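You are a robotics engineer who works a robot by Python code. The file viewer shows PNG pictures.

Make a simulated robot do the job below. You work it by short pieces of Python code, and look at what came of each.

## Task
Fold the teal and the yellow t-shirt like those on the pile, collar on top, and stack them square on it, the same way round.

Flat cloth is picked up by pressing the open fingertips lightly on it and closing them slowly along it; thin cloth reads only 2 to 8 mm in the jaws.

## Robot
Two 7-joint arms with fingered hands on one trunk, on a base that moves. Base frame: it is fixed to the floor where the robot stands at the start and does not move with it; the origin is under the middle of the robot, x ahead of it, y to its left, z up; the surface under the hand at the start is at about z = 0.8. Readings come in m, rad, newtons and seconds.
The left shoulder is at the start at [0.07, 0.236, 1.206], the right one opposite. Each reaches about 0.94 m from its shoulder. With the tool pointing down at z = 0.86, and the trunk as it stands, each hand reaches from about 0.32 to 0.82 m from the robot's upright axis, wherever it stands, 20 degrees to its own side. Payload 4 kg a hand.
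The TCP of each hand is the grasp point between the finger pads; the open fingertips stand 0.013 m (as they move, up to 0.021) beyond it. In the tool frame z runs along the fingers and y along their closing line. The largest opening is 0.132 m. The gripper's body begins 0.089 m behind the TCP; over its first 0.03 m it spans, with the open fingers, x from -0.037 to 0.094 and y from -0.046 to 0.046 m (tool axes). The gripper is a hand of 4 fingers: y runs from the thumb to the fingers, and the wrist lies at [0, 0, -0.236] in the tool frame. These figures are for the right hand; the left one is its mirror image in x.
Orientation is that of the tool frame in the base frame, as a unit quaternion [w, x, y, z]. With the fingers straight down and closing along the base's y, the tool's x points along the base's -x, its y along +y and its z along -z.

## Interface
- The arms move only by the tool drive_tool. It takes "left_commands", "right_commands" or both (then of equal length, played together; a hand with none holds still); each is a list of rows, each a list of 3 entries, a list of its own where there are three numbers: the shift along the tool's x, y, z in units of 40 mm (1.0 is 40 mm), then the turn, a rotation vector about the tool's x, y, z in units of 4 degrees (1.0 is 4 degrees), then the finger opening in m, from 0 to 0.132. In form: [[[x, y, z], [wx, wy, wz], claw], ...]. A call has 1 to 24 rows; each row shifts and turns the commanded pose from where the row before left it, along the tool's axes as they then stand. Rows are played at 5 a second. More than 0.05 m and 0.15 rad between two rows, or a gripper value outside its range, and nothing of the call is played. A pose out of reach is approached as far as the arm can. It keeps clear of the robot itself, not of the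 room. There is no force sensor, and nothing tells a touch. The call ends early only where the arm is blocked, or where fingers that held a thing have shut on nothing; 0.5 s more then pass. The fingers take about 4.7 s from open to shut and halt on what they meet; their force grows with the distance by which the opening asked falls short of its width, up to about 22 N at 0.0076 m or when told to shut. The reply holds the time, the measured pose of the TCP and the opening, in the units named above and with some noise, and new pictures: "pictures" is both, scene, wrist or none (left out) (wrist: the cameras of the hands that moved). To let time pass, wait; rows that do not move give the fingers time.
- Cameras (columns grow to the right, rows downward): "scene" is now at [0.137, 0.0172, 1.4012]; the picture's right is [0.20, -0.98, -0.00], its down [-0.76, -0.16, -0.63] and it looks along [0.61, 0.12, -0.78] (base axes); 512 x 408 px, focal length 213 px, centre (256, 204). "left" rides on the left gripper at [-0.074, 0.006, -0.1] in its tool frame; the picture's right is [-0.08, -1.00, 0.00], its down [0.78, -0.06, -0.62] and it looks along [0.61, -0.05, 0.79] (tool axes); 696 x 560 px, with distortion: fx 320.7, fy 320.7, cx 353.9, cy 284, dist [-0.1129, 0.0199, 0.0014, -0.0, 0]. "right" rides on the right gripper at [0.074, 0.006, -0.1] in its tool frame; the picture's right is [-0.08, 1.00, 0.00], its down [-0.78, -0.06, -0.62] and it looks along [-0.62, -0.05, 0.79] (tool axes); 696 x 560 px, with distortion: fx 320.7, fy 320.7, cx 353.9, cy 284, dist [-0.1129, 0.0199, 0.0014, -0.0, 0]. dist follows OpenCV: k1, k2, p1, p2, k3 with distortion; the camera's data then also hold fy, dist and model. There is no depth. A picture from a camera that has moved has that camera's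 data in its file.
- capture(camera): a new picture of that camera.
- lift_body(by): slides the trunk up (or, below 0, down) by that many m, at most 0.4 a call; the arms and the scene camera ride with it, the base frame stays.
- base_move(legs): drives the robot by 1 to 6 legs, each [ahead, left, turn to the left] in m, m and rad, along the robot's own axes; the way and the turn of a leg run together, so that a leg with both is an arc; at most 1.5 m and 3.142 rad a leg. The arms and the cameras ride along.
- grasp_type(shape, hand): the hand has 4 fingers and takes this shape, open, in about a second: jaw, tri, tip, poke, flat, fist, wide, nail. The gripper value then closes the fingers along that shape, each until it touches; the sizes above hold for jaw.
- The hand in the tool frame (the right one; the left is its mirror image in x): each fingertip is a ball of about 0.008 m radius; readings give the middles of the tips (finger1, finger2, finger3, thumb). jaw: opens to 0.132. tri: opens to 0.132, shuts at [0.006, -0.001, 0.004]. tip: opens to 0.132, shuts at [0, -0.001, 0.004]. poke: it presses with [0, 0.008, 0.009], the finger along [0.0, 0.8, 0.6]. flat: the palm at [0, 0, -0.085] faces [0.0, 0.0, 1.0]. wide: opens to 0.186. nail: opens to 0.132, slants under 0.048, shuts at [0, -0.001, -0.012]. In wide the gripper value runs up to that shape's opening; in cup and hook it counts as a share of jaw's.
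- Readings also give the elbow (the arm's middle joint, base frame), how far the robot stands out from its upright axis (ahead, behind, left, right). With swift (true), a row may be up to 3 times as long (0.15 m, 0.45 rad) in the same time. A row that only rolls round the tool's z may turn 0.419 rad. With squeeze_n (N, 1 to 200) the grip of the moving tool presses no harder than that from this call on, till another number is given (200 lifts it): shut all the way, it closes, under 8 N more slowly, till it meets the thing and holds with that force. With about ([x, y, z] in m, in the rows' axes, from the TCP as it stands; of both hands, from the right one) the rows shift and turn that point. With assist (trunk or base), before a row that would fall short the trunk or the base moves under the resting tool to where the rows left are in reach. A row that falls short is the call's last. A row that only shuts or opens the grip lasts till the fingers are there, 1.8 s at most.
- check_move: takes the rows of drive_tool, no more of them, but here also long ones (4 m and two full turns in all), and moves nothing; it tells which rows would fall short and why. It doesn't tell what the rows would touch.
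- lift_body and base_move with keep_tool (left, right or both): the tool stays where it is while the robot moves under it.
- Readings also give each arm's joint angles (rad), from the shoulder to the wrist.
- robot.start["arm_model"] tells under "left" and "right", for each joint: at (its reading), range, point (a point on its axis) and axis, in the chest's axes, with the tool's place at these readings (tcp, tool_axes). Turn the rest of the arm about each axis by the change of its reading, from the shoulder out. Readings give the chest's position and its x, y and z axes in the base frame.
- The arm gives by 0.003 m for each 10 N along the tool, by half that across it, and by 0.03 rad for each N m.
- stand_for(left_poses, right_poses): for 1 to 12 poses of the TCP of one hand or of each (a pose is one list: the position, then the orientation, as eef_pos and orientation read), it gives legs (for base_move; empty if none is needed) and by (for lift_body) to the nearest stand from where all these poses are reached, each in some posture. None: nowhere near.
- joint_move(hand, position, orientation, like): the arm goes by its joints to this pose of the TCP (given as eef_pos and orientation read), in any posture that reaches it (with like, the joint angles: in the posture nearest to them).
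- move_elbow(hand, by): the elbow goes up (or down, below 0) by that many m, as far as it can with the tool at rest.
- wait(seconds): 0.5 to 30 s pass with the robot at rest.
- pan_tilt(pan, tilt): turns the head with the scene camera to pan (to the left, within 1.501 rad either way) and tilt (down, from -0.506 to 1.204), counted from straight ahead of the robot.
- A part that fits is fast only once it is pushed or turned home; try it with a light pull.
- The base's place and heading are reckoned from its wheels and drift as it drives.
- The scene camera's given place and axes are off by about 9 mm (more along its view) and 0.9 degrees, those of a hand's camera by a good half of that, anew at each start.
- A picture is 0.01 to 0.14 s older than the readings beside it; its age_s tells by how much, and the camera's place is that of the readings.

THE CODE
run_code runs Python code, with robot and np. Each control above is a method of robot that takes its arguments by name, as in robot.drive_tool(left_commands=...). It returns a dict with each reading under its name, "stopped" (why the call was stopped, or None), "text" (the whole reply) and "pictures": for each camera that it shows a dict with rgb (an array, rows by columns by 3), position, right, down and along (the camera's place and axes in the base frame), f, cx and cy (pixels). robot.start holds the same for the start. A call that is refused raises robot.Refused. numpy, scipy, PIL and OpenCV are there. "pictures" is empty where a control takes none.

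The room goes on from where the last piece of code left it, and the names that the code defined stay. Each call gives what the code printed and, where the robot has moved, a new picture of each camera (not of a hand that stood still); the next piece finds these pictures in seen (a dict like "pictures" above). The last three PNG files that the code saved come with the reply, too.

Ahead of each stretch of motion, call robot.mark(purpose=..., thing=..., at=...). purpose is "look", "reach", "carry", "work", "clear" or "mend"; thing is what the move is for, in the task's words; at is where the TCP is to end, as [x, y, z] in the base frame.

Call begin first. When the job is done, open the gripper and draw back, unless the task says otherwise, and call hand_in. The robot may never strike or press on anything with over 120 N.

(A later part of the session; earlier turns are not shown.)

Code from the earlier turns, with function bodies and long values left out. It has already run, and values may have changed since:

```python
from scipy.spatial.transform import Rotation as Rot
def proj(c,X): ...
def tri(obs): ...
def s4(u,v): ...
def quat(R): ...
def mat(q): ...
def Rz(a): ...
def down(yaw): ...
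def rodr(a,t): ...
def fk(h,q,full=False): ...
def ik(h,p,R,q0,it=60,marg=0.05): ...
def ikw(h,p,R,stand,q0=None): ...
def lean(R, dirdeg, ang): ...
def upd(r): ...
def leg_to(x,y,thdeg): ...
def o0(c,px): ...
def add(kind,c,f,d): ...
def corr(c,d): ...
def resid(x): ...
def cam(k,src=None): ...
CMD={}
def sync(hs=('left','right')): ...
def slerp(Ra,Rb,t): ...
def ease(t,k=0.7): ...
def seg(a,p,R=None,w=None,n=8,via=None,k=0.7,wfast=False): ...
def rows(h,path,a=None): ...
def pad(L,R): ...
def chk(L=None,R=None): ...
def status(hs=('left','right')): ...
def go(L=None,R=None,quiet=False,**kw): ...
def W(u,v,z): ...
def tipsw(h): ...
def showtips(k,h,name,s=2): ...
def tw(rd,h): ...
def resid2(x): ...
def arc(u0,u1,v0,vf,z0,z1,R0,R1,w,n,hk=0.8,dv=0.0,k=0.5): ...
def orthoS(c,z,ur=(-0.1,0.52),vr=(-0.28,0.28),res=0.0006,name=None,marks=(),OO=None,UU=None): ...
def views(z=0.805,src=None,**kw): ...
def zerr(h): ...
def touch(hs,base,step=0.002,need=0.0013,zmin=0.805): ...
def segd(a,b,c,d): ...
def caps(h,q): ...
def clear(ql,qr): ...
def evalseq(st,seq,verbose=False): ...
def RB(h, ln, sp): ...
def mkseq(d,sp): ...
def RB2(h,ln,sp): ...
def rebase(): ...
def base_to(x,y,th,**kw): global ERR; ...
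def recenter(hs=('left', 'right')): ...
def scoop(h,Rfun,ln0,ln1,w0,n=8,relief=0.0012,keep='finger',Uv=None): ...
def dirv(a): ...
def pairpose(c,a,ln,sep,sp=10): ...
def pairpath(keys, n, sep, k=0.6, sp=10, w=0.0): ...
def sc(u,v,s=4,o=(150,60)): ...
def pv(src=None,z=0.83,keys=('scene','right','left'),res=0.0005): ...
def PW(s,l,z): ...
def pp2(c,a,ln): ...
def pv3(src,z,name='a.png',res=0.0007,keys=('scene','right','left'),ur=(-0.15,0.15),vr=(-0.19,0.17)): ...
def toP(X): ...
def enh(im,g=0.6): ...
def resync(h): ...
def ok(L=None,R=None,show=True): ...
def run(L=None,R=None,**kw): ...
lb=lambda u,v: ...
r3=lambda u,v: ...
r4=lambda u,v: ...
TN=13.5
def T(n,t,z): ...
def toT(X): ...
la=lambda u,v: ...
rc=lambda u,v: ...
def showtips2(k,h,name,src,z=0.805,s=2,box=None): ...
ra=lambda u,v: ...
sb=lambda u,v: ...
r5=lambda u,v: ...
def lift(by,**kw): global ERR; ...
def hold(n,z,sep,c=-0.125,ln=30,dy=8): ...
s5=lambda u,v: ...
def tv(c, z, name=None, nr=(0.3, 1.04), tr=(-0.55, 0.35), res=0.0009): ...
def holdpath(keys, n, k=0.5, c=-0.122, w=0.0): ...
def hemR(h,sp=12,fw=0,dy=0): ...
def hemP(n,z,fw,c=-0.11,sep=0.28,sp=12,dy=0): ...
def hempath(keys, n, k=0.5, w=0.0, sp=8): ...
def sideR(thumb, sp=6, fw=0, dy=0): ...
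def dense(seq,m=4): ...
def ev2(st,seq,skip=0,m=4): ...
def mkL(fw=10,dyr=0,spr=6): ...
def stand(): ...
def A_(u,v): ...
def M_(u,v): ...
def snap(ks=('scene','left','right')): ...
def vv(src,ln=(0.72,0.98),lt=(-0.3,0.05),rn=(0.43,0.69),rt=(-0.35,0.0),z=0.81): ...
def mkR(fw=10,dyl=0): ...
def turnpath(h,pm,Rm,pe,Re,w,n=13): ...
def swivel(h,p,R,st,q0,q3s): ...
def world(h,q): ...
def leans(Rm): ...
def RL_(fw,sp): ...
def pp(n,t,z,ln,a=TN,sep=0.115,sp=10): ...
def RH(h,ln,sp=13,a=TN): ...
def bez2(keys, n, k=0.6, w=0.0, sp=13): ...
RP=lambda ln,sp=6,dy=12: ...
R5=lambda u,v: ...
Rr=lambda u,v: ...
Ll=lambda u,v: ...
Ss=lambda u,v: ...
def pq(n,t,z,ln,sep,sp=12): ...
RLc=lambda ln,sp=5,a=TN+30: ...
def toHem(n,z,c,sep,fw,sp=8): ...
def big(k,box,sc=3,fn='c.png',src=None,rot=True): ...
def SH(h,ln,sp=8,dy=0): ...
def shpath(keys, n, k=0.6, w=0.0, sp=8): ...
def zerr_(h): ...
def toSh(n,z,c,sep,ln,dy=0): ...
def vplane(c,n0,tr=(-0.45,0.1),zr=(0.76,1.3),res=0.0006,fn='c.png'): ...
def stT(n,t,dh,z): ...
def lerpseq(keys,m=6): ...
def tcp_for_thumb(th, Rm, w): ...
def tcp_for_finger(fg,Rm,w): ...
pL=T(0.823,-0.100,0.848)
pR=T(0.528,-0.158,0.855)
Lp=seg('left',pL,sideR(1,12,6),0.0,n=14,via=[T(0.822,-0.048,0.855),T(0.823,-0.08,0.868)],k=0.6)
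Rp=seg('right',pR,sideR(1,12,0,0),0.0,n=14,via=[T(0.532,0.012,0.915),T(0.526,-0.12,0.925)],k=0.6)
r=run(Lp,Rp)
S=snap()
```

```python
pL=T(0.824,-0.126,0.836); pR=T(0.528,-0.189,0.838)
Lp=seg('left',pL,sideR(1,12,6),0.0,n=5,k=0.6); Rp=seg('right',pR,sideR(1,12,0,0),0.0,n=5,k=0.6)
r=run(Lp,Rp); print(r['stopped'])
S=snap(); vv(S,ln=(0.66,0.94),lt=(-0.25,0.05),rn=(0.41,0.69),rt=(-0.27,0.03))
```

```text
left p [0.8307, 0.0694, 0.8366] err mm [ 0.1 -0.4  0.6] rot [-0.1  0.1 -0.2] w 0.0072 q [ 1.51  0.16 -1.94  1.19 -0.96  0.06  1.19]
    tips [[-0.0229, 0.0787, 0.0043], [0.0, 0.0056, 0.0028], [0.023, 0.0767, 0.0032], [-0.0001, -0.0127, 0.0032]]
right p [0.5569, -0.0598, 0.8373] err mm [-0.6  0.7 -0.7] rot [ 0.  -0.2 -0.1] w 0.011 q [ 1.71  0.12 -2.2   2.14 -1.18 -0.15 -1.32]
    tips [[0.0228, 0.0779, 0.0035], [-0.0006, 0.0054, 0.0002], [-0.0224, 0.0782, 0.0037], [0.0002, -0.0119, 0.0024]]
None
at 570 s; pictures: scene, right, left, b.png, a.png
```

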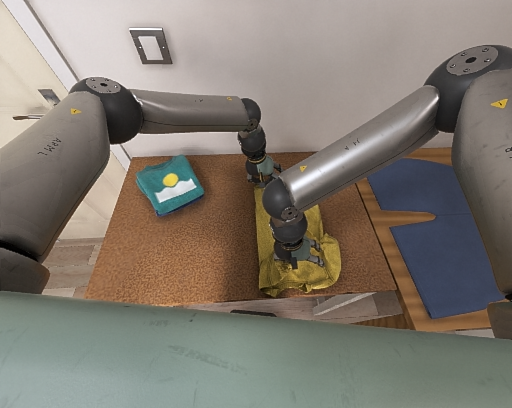

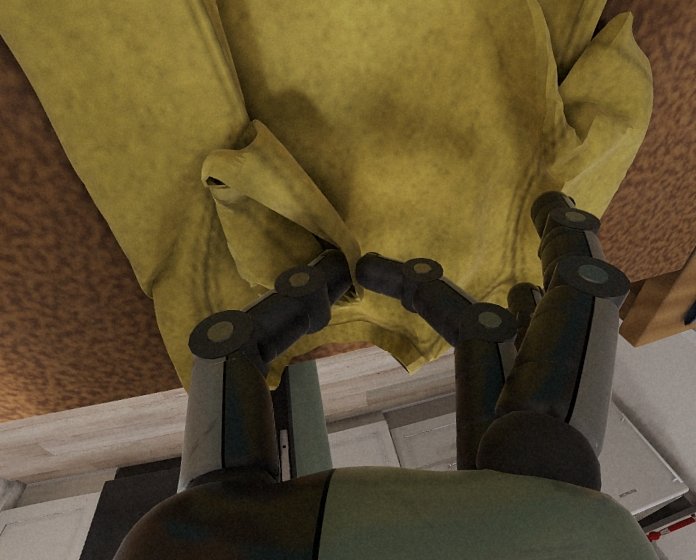

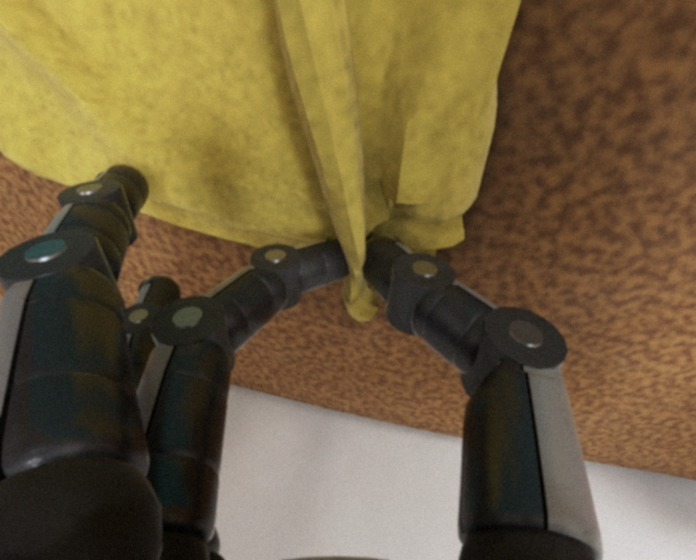

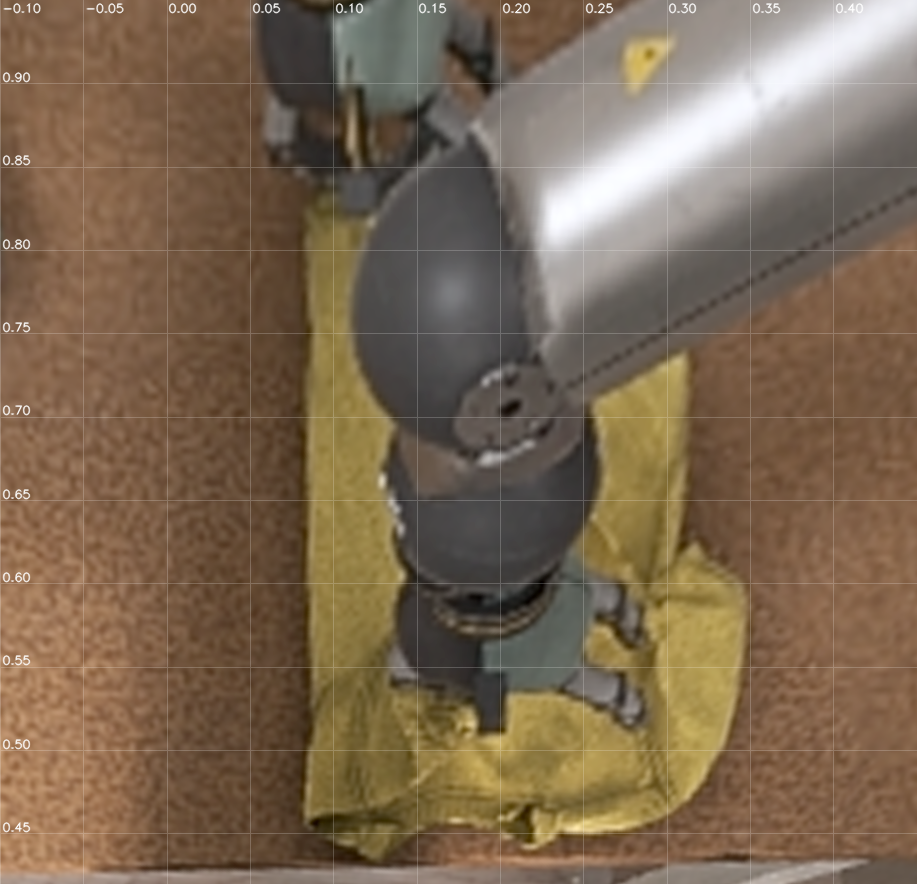

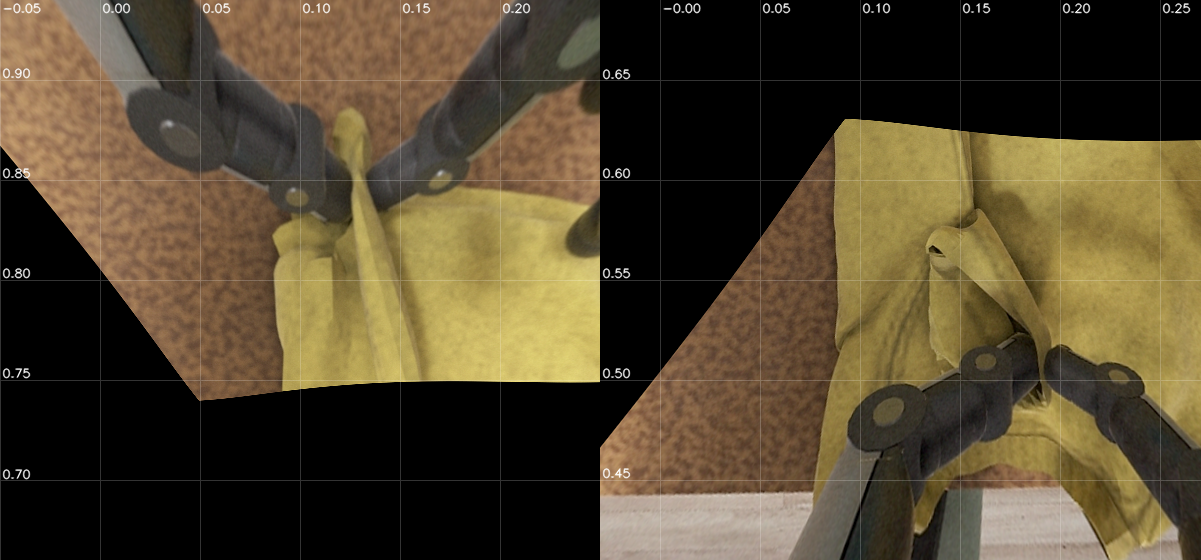

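```python
pl=CMD['left'][0]; pr=CMD['right'][0]
L1=seg('left',pl+T(0,-0.018,0.0),None,0.04,n=5,k=0.0); R1=seg('right',pr+T(0,-0.012,0),None,0.04,n=5,k=0.0)
L2=seg(L1[-1],pl+T(0,-0.04,0.075),None,0.04,n=6,via=[pl+T(0,-0.036,0.015)]); R2=seg(R1[-1],pr+T(0,-0.014,0.075),None,0.04,n=6)
robot.mark(purpose='clear',thing='yellow t-shirt left side',at=R2[-1][0].tolist())
r=run(L1+L2,R1+R2); print(r['stopped'])
S=snap(); vv(S,ln=(0.66,0.94),lt=(-0.35,-0.05),rn=(0.41,0.69),rt=(-0.37,-0.07))
```

```text
left p [0.8399, 0.0305, 0.9117] err mm [-0.1 -0.4  0.7] rot [ 0.1  0.1 -0.2] w 0.0399 q [ 1.63  0.09 -1.88  1.18 -1.07  0.13  1.26]
    tips [[-0.0232, 0.1033, -0.0119], [0.0, 0.0275, 0.0048], [0.0224, 0.1029, -0.0116], [0.0001, -0.0303, 0.0044]]
right p [0.5604, -0.0743, 0.9125] err mm [-0.4 -0.2 -0.5] rot [ 0.1 -0.3  0. ] w 0.0403 q [ 1.88  0.21 -2.09  2.29 -1.24 -0.   -1.29]
    tips [[0.0223, 0.1016, -0.0118], [-0.0002, 0.0282, 0.0047], [-0.0229, 0.1023, -0.011], [0.0002, -0.0304, 0.0029]]
None
at 573 s; pictures: scene, right, left, b.png, a.png
```

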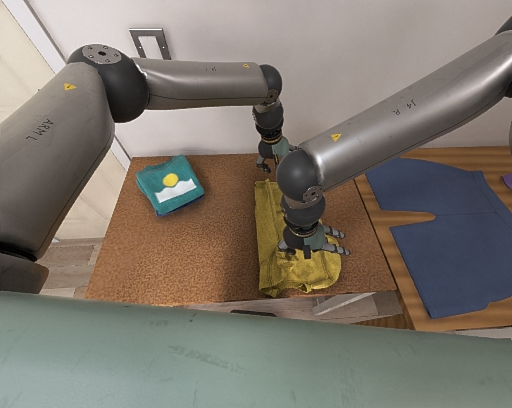

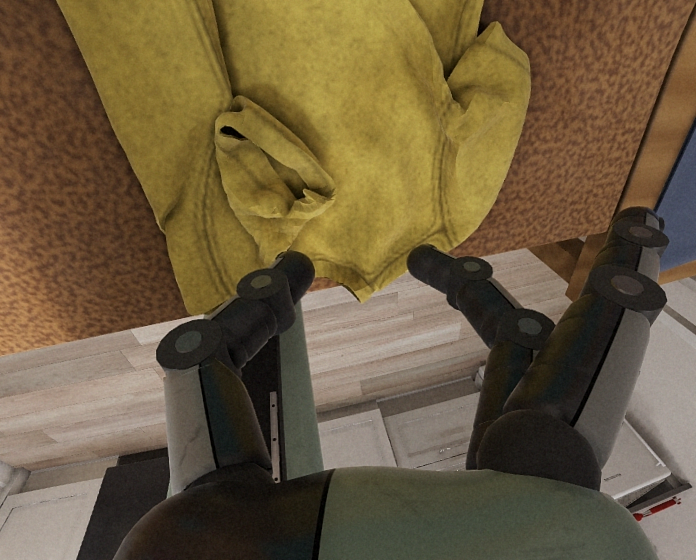

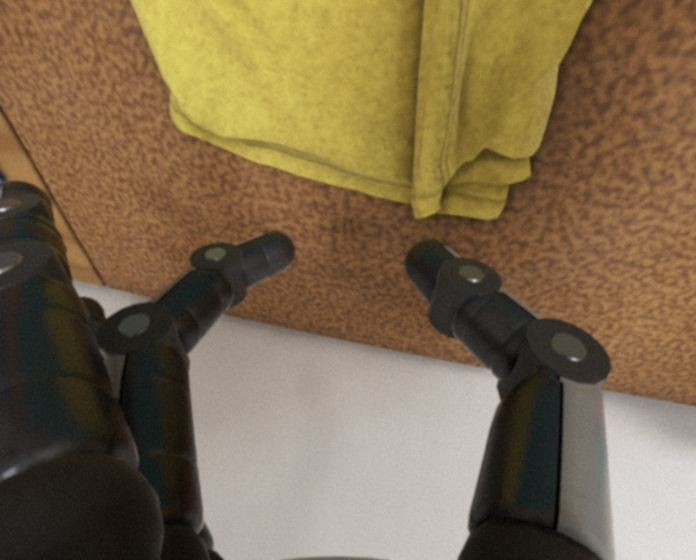

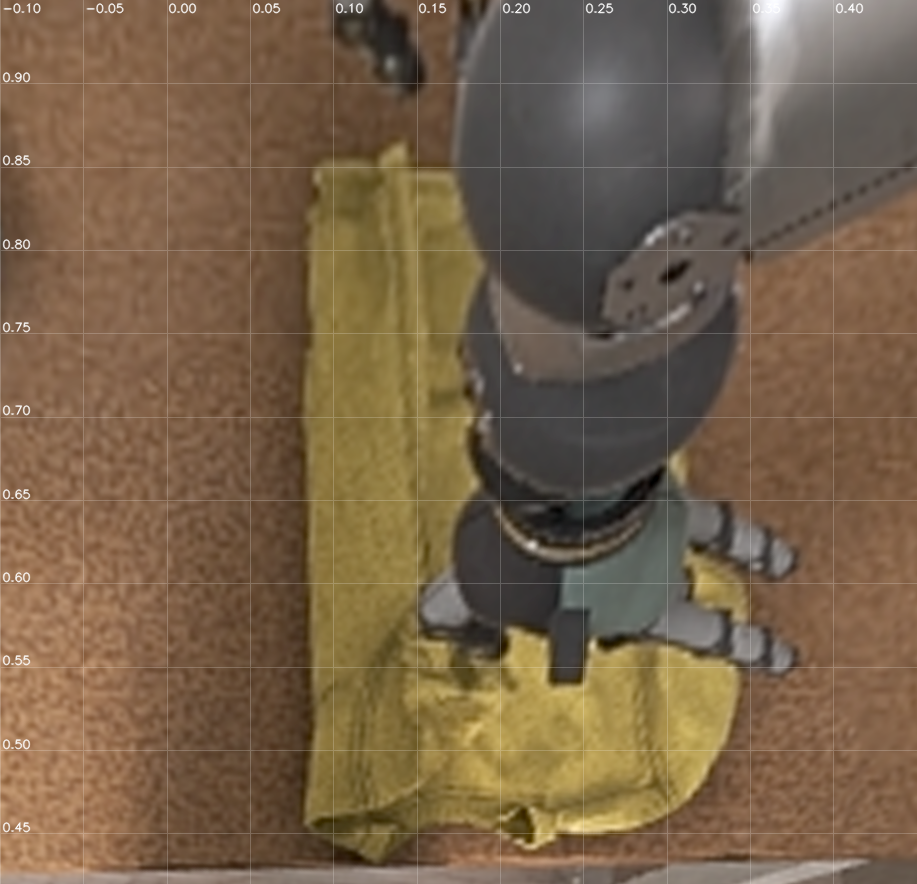

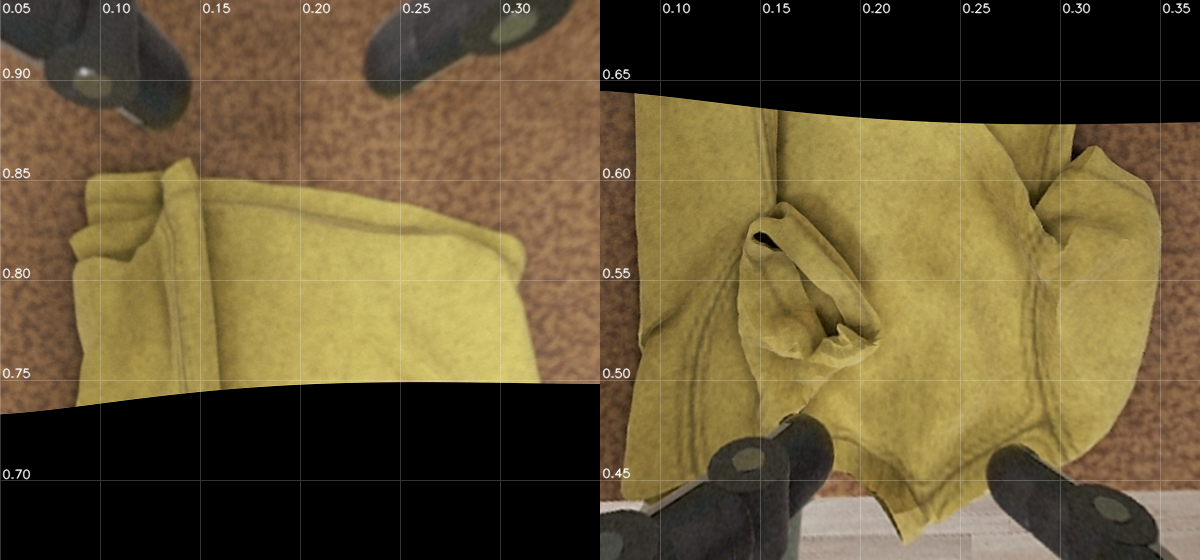

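```python
def ride(st):
    x0,y0,h0,z0=stand(); d=np.radians(st[2]-h0); Rz=Rot.from_rotvec([0,0,d]).as_matrix(); out=[]
    for h in ('left','right'):
        p=Rz@(CMD[h][0]-[x0,y0,z0])+[st[0],st[1],st[3]]; out.append((p,Rz@CMD[h][1]))
    return tuple(out)
for st in (stT(0.20,-0.06,-16,1.276),stT(0.20,-0.08,-20,1.276),stT(0.21,-0.08,-26,1.276),stT(0.21,-0.11,-20,1.276)):
    keys=[ride(st),
     ((T(0.80,-0.30,0.90),sideR(-1,6,12)),(T(0.545,-0.34,0.90),sideR(-1,8,0))),
     ((T(0.80,-0.305,0.82),sideR(-1,6,12)),(T(0.545,-0.34,0.815),sideR(-1,8,0))),
     ((T(0.80,-0.27,0.86),sideR(-1,10,12)),(T(0.535,-0.27,0.89),sideR(-1,10,0))),
     ((T(0.81,-0.22,0.838),sideR(-1,12,12)),(T(0.535,-0.20,0.845),sideR(-1,12,0)))]
    print(np.round(st,3),toT(keys[0][0][0]),toT(keys[0][1][0])); e=evalseq(st,lerpseq(keys)); print(e[0::2])
e=evalseq(st,lerpseq(keys,3),verbose=True)
```

```text
[ 0.208 -0.012 -2.5    1.276] [ 0.793 -0.273  0.91 ] [ 0.495 -0.266  0.912]
[(0, 0, 110), (0, 0, 54), (22, 0, 71), (25, 0, 82), (28, 0, 82), (31, 0, 82), (30, 0, 78), (26, 0, 72), (23, 0, 66), (17, 0, 59), (9, 0, 50), (1, 0, 44)]
[ 0.213 -0.031 -6.5    1.276] [ 0.777 -0.334  0.91 ] [ 0.48  -0.306  0.912]
[(0, 0, 113), (0, 0, 65), (0, 0, 60), (0, 0, 66), (0, 0, 64), (0, 0, 62), (0, 0, 60), (0, 0, 58), (0, 0, 57), (0, 0, 57), (0, 0, 57), (0, 0, 58)]
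[  0.223  -0.029 -12.5     1.276] [ 0.757 -0.393  0.91 ] [ 0.464 -0.334  0.912]
[(0, 0, 117), (0, 0, 76), (0, 0, 69), (0, 0, 73), (0, 0, 71), (0, 0, 70), (0, 0, 69), (0, 0, 68), (0, 0, 68), (0, 0, 69), (0, 0, 69), (0, 0, 71)]
[ 0.23  -0.058 -6.5    1.276] [ 0.787 -0.364  0.91 ] [ 0.49  -0.336  0.912]
[(0, 0, 115), (0, 0, 73), (0, 0, 66), (0, 0, 69), (0, 0, 67), (0, 0, 66), (0, 0, 64), (0, 0, 62), (0, 0, 62), (0, 0, 61), (0, 0, 62), (0, 0, 63)]
[ 1.72 -0.08 -2.19  0.99 -1.01  0.5   0.33] [ 1.81  0.32 -2.05  2.12 -1.24  0.14 -0.56] (0, 0, 92)
[ 1.83 -0.23 -2.5   1.03 -0.85  0.66 -0.44] [ 1.73  0.49 -1.98  2.08 -1.2   0.13  0.24] (0, 0, 65)
[ 1.9  -0.22 -2.52  1.24 -0.83  0.43 -1.28] [ 1.65  0.61 -1.9   2.13 -1.17 -0.04  1.14] (0, 0, 71)
[ 1.83 -0.23 -2.52  1.19 -0.85  0.4  -1.3 ] [ 1.59  0.6  -1.93  2.09 -1.13 -0.09  1.1 ] (0, 0, 68)
[ 1.75 -0.24 -2.52  1.13 -0.86  0.37 -1.33] [ 1.54  0.58 -1.97  2.05 -1.09 -0.14  1.06] (0, 0, 66)
[ 1.68 -0.25 -2.52  1.06 -0.87  0.34 -1.36] [ 1.49  0.57 -1.99  1.99 -1.05 -0.18  1.02] (0, 0, 65)
[ 1.72 -0.23 -2.51  1.11 -0.89  0.34 -1.35] [ 1.52  0.54 -1.96  2.05 -1.08 -0.16  1.11] (0, 0, 63)
[ 1.75 -0.21 -2.5   1.16 -0.91  0.35 -1.35] [ 1.55  0.5  -1.91  2.1  -1.12 -0.13  1.2 ] (0, 0, 62)
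[ 1.79 -0.2  -2.49  1.2  -0.94  0.36 -1.35] [ 1.59  0.46 -1.87  2.14 -1.15 -0.1   1.3 ] (0, 0, 62)
[ 1.78 -0.17 -2.51  1.23 -0.93  0.34 -1.35] [ 1.55  0.39 -1.88  2.11 -1.13 -0.13  1.32] (0, 0, 61)
[ 1.78 -0.14 -2.52  1.25 -0.92  0.31 -1.36] [ 1.51  0.33 -1.88  2.07 -1.11 -0.17  1.33] (0, 0, 62)
[ 1.77 -0.11 -2.52  1.27 -0.93  0.28 -1.37] [ 1.47  0.27 -1.89  2.03 -1.09 -0.2   1.34] (0, 0, 64)
at 573 s; pictures: none, as the robot has not moved
```

```python
robot.mark(purpose='reach',thing='yellow t-shirt right side',at=T(0.80,-0.305,0.82).tolist())
p=T(0.20,-0.085,0); base_to(p[0],p[1],TN-21)
pL=T(0.80,-0.303,0.89); pR=T(0.55,-0.338,0.89)
Lp=seg('left',pL,sideR(-1,6,10),0.042,n=24,k=0.3)
Rp=seg('right',pR,sideR(-1,8,0),0.042,n=24,k=0.3)
print(evalseq(stand(),[(l[:2],r[:2]) for l,r in zip(Lp,Rp)]))
print(max(np.linalg.norm(Rot.from_matrix(a[1].T@b[1]).as_rotvec()) for P_ in (Lp,Rp) for a,b in zip(P_[:-1],P_[1:])))
r=run(Lp,Rp); print(r['stopped'])
S=snap(); vv(S,ln=(0.66,0.94),lt=(-0.40,-0.10),rn=(0.41,0.69),rt=(-0.42,-0.12))
```

```text
[0.2107, -0.0382, -0.133] [0.2188, -0.0407, 1.2767]
[(0, 0, 95), (0, 0, 103), (0, 0, 114), (0, 0, 118), (0, 0, 112), (0, 0, 106), (0, 0, 99), (0, 0, 92), (0, 0, 86), (0, 0, 80), (0, 0, 74), (0, 0, 70), (0, 0, 66), (0, 0, 64), (0, 0, 62), (0, 0, 61), (0, 0, 61), (0, 0, 62), (0, 0, 63), (0, 0, 64), (0, 0, 65), (0, 0, 66), (0, 0, 67), (0, 0, 69)]
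0.13935837734600454
left p [0.8491, -0.1069, 0.891] err mm [0.5 1.  1. ] rot [ 0.3 -0.   0.1] w 0.0414 q [ 1.71 -0.16 -2.22  0.99 -1.17  0.29 -1.58]
    tips [[-0.0232, 0.1033, -0.0119], [-0.0001, 0.03, 0.0044], [0.0224, 0.1029, -0.0116], [0.0002, -0.0314, 0.0032]]
right p [0.6134, -0.1997, 0.8892] err mm [-0.3  0.6 -0.8] rot [ 0.1 -0.2 -0.2] w 0.0418 q [ 1.62  0.62 -1.89  2.07 -1.17 -0.04  1.06]
    tips [[0.0223, 0.1016, -0.0118], [0.0002, 0.0285, 0.0051], [-0.0229, 0.1023, -0.011], [0.0002, -0.0304, 0.0029]]
None
at 580 s; pictures: scene, right, left, b.png, a.png
```

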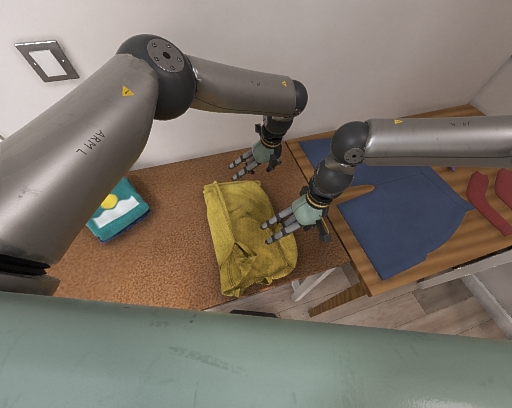

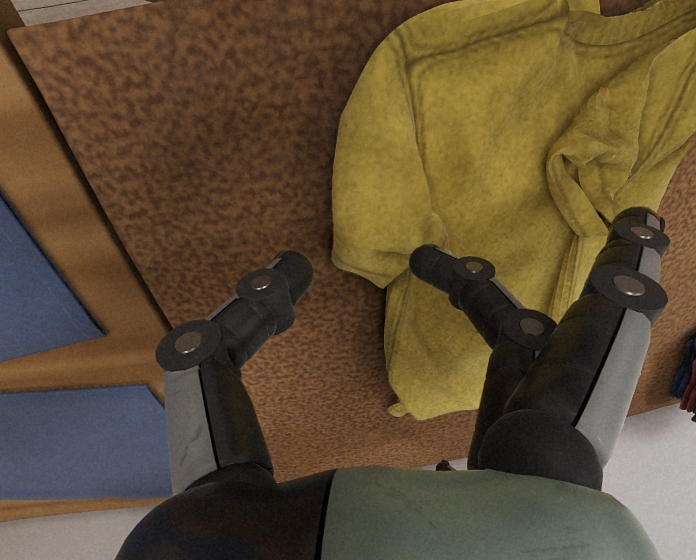

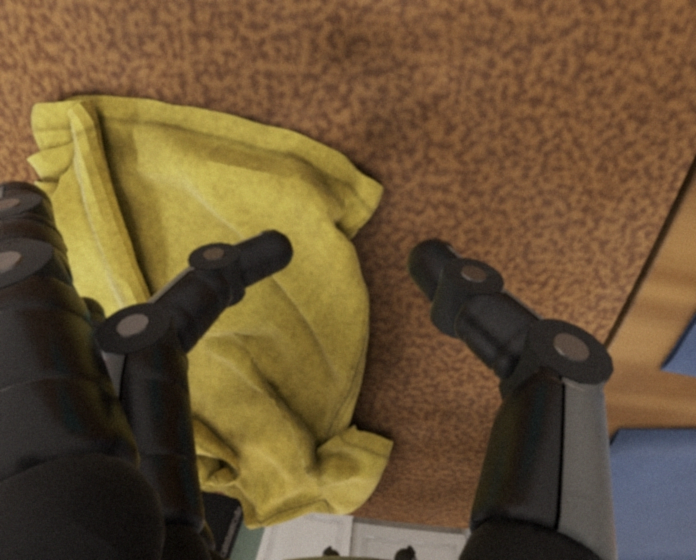

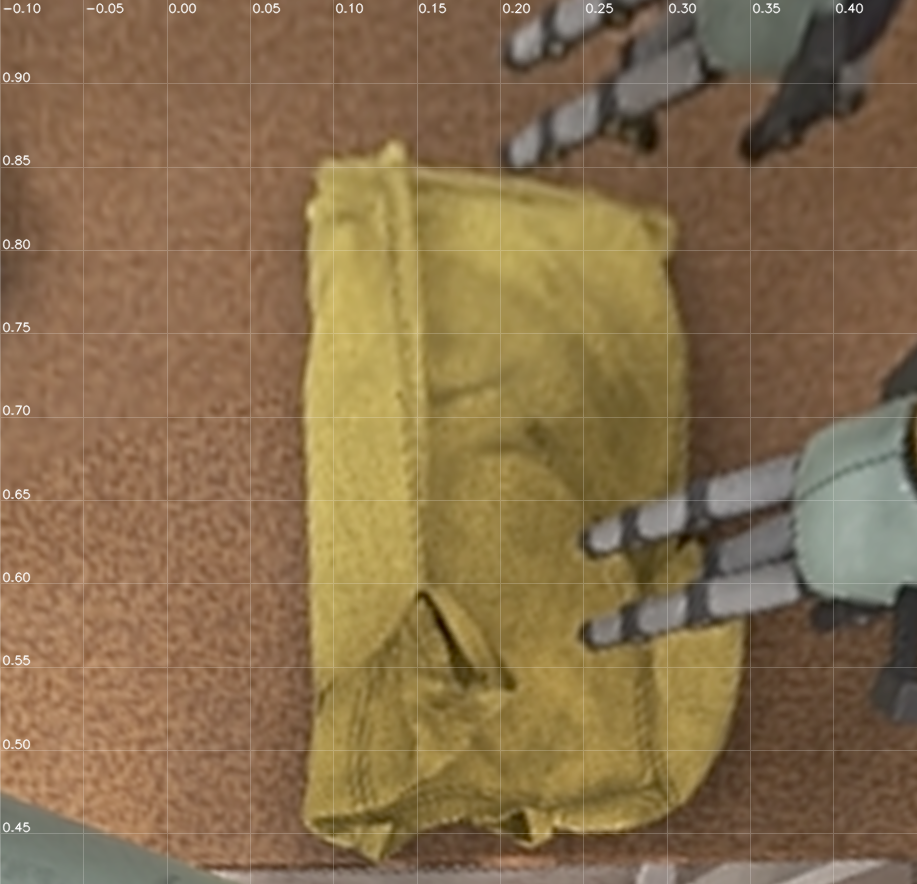

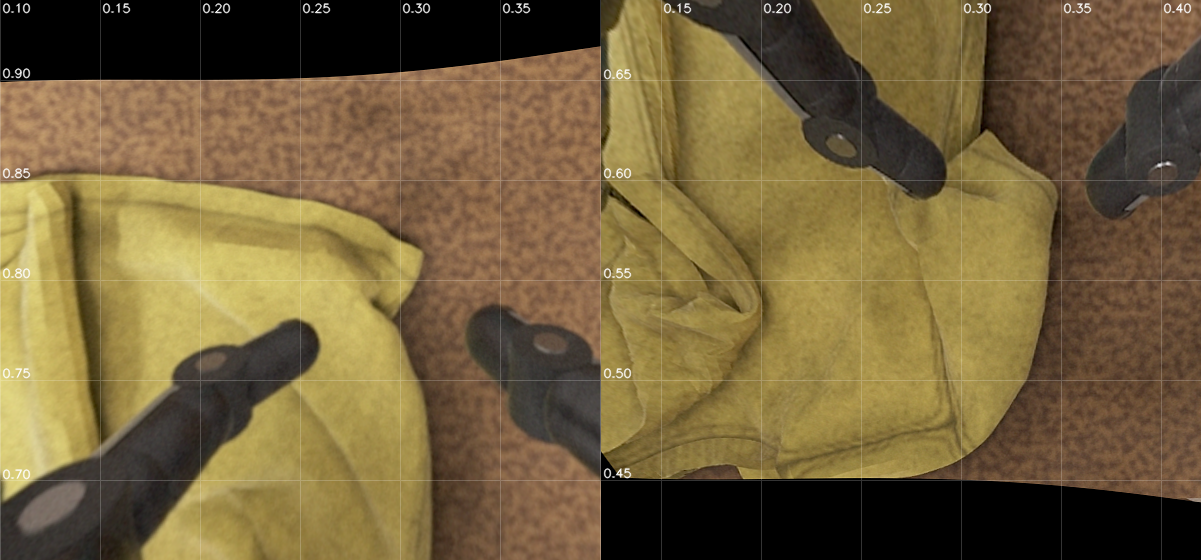

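```python
recenter()
pL=T(0.794,-0.298,0.824); pR=T(0.548,-0.336,0.819)
Lp=seg('left',pL,sideR(-1,7,10,10),0.042,n=7,via=[pL+[0,0,0.03]]); Rp=seg('right',pR,sideR(-1,8,0),0.038,n=7,via=[pR+[0,0,0.03]])
run(Lp,Rp)
touch(('left','right'),{'left':0,'right':0},step=0.002,need=0.0025)
```

```text
left p [0.8418, -0.1048, 0.8243] err mm [ 0.2 -0.4  0.3] rot [ 0.2 -0.1  0.2] w 0.0414 q [ 1.55 -0.19 -2.2   0.86 -1.17  0.19 -1.46]
    tips [[-0.0232, 0.1033, -0.0119], [-0.0001, 0.03, 0.0044], [0.0224, 0.1029, -0.0116], [0.0002, -0.0314, 0.0032]]
right p [0.6109, -0.1986, 0.8193] err mm [-0.4  0.2  0.3] rot [-0.  -0.1 -0. ] w 0.0388 q [ 1.5   0.58 -1.97  1.97 -1.07 -0.15  0.97]
    tips [[0.0227, 0.1024, -0.0129], [0.0001, 0.0275, 0.0051], [-0.0235, 0.1037, -0.0129], [0.0004, -0.0293, 0.0031]]
{'left': (np.float64(0.822), np.float64(-0.1)), 'right': (np.float64(0.817), np.float64(0.5))}
{'left': (np.float64(0.82), np.float64(1.2)), 'right': (np.float64(0.815), np.float64(2.1))}
{'left': (np.float64(0.818), np.float64(2.9)), 'right': (np.float64(0.813), np.float64(4.0))}
at 583 s; pictures: scene, right, left
```

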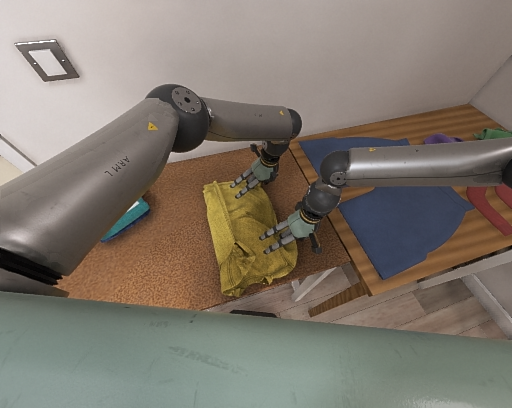

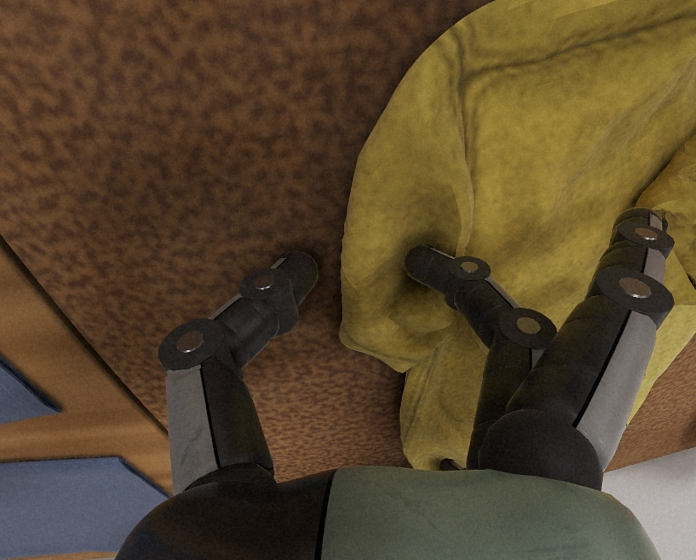

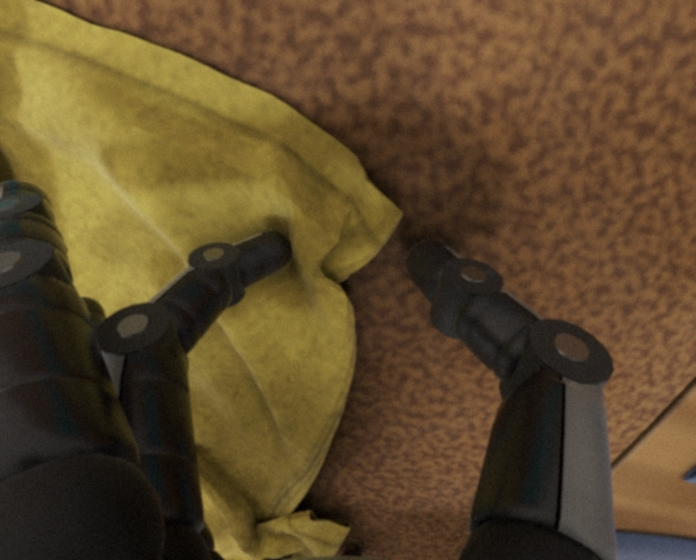

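```python
Lp=scoop('left',lambda l:sideR(-1,l,10,10),7,8,0.042,n=8,relief=0.0010,Uv=dirv(TN+100)); Lp+=[Lp[-1]]*3
Rp=scoop('right',lambda l:sideR(-1,l,0),8,8,0.038,n=8,relief=0.0018,Uv=dirv(TN+90)); Rp+=[Rp[-1]]*3
r=run(Lp,Rp); print(r['stopped'],toT(CMD['left'][0]),toT(CMD['right'][0]))
```

```text
left p [0.8348, -0.0902, 0.8185] err mm [-0.2 -1.1  1.2] rot [-0.3 -0.3 -0.1] w 0.0129 q [ 1.55 -0.13 -2.19  0.96 -1.16  0.14 -1.43]
    tips [[-0.0231, 0.0768, 0.0033], [-0.0003, 0.0037, -0.0002], [0.0234, 0.0786, 0.003], [-0.0003, -0.0138, 0.0013]]
right p [0.6078, -0.1853, 0.8142] err mm [ 0.  -1.1  2. ] rot [-0.2 -0.3 -0. ] w 0.0129 q [ 1.48  0.54 -1.96  1.96 -1.07 -0.17  1.  ]
    tips [[0.0223, 0.0782, 0.004], [-0.0002, 0.0039, -0.0004], [-0.0223, 0.0782, 0.0044], [-0.0007, -0.0132, 0.0028]]
None [ 0.791 -0.282  0.817] [ 0.548 -0.321  0.812]
at 586 s; pictures: scene, right, left
```

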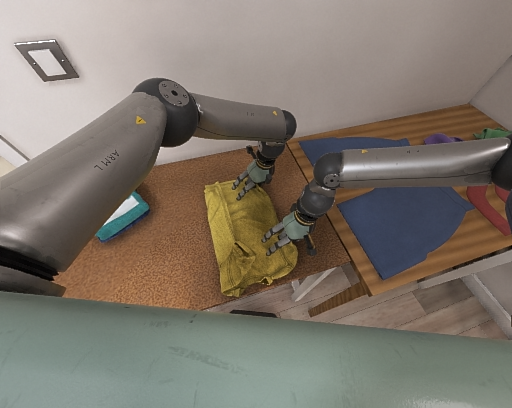

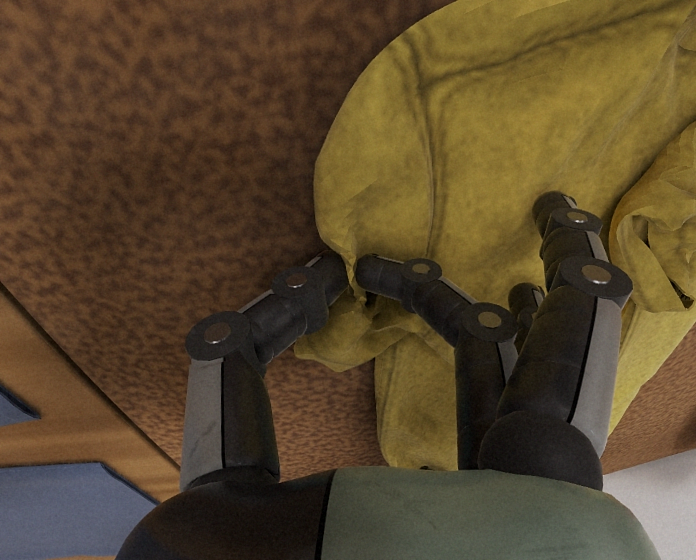

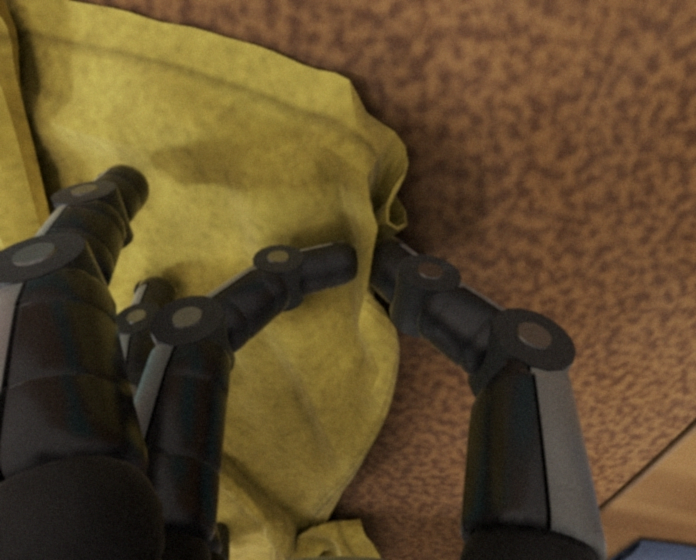

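```python
pL=T(0.803,-0.250,0.85); pR=T(0.540,-0.222,0.858)
Lp=seg('left',pL,sideR(-1,12,10,5),0.0,n=12,via=[T(0.794,-0.286,0.85),T(0.80,-0.268,0.862)],k=0.6)
Rp=seg('right',pR,sideR(-1,14,0,0),0.0,n=12,via=[T(0.545,-0.325,0.885),T(0.54,-0.25,0.895)],k=0.6)
print(evalseq(stand(),[(l[:2],r[:2]) for l,r in zip(Lp,Rp)]))
robot.mark(purpose='work',thing='yellow t-shirt right side',at=pR.tolist())
r=run(Lp,Rp); print(r['stopped'])
S=snap(); vv(S,ln=(0.62,0.90),lt=(-0.38,-0.08),rn=(0.41,0.69),rt=(-0.38,-0.08))
```

```text
[(0, 0, 73), (0, 0, 74), (0, 0, 75), (0, 0, 75), (0, 0, 75), (0, 0, 74), (0, 0, 73), (0, 0, 72), (0, 0, 70), (0, 0, 70), (0, 0, 69), (0, 0, 69)]
left p [0.8394, -0.056, 0.8496] err mm [ 0.2 -0.4 -0.4] rot [ 0.2 -0.2  0.2] w 0.0084 q [ 1.62 -0.11 -2.22  1.   -1.24  0.19 -1.52]
    tips [[-0.0227, 0.0768, 0.0034], [-0.0001, 0.0052, 0.0026], [0.0239, 0.0774, 0.0044], [0.0009, -0.0134, 0.0037]]
right p [0.5765, -0.0895, 0.8584] err mm [-0.4  0.3  0.4] rot [-0.1  0.1 -0.1] w 0.0118 q [ 1.5   0.4  -1.87  2.05 -1.07 -0.14  1.22]
    tips [[0.0223, 0.0782, 0.004], [0.0001, 0.0046, 0.0003], [-0.0223, 0.0782, 0.0044], [-0.0007, -0.0132, 0.0028]]
None
at 589 s; pictures: scene, right, left, b.png, a.png
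```

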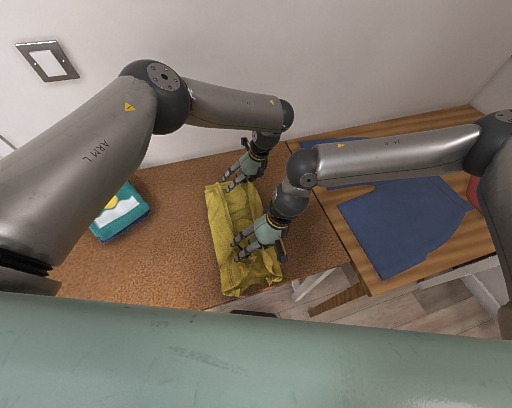

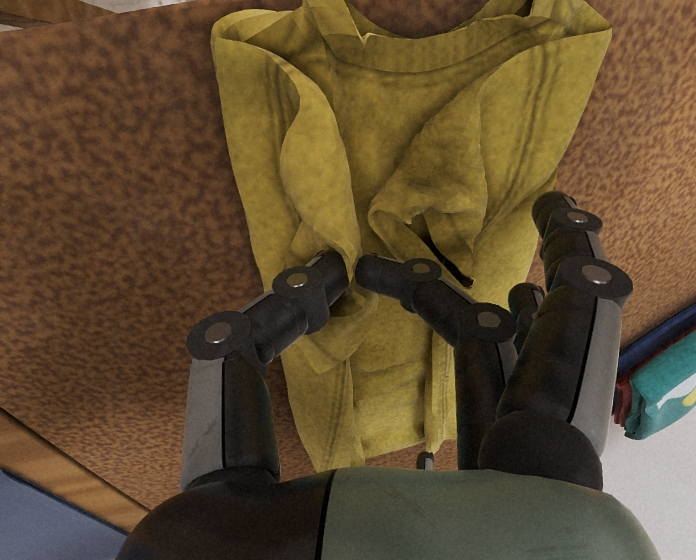

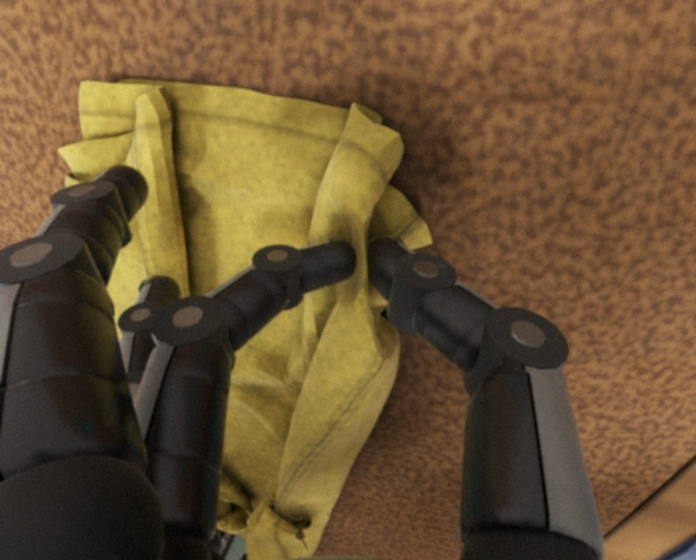

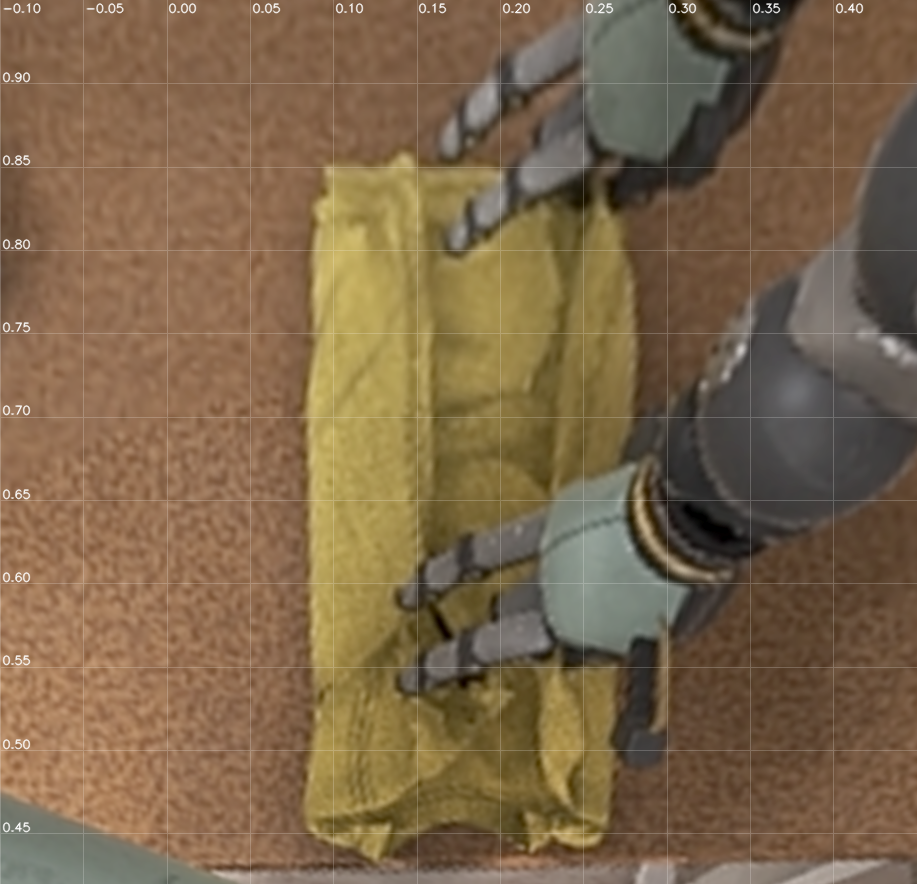

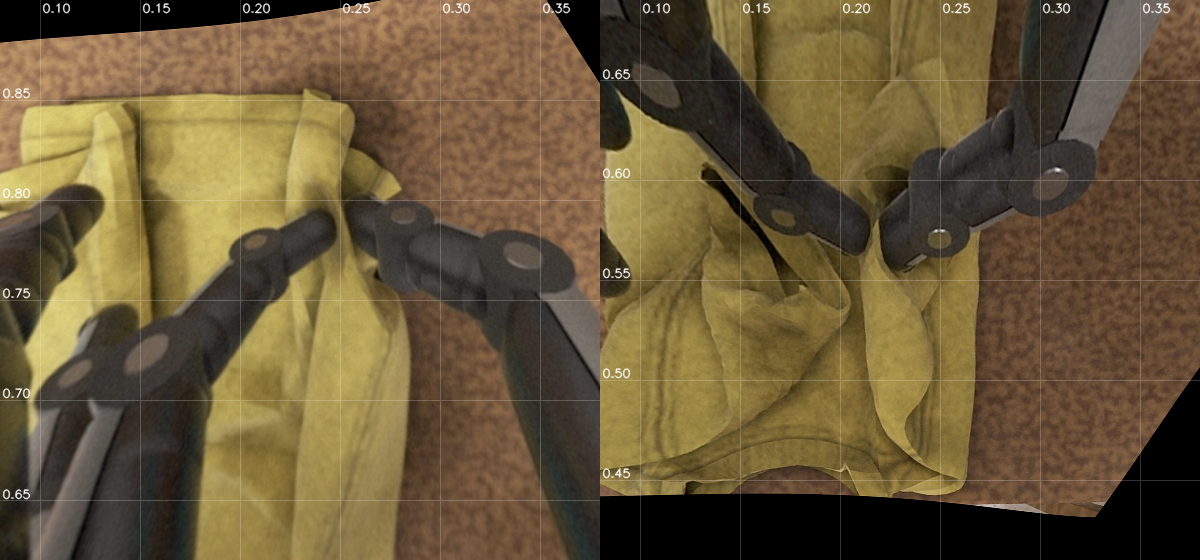

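```python
pL=T(0.808,-0.216,0.845); pR=T(0.541,-0.206,0.848)
Lp=seg('left',pL,sideR(-1,14,10,3),0.0,n=5,k=0.6); Rp=seg('right',pR,sideR(-1,15,0,0),0.0,n=5,k=0.6)
r=run(Lp,Rp); print(r['stopped'])
S=snap(); vv(S,ln=(0.62,0.90),lt=(-0.36,-0.06),rn=(0.41,0.69),rt=(-0.36,-0.06))
```

```text
left p [0.836, -0.021, 0.8447] err mm [-0.1  0.4 -0.3] rot [ 0.  -0.   0.2] w 0.0084 q [ 1.63 -0.05 -2.23  1.08 -1.24  0.17 -1.55]
    tips [[-0.0227, 0.0768, 0.0034], [-0.0001, 0.0052, 0.0026], [0.0239, 0.0774, 0.0044], [0.0009, -0.0134, 0.0037]]
right p [0.5747, -0.0732, 0.8485] err mm [0.6 0.8 0.5] rot [ 0.  -0.  -0.1] w 0.0118 q [ 1.46  0.37 -1.87  2.02 -1.05 -0.16  1.22]
    tips [[0.0223, 0.0782, 0.004], [0.0001, 0.0046, 0.0003], [-0.0223, 0.0782, 0.0044], [-0.0007, -0.0132, 0.0028]]
None
at 590 s; pictures: scene, right, left, b.png, a.png
```

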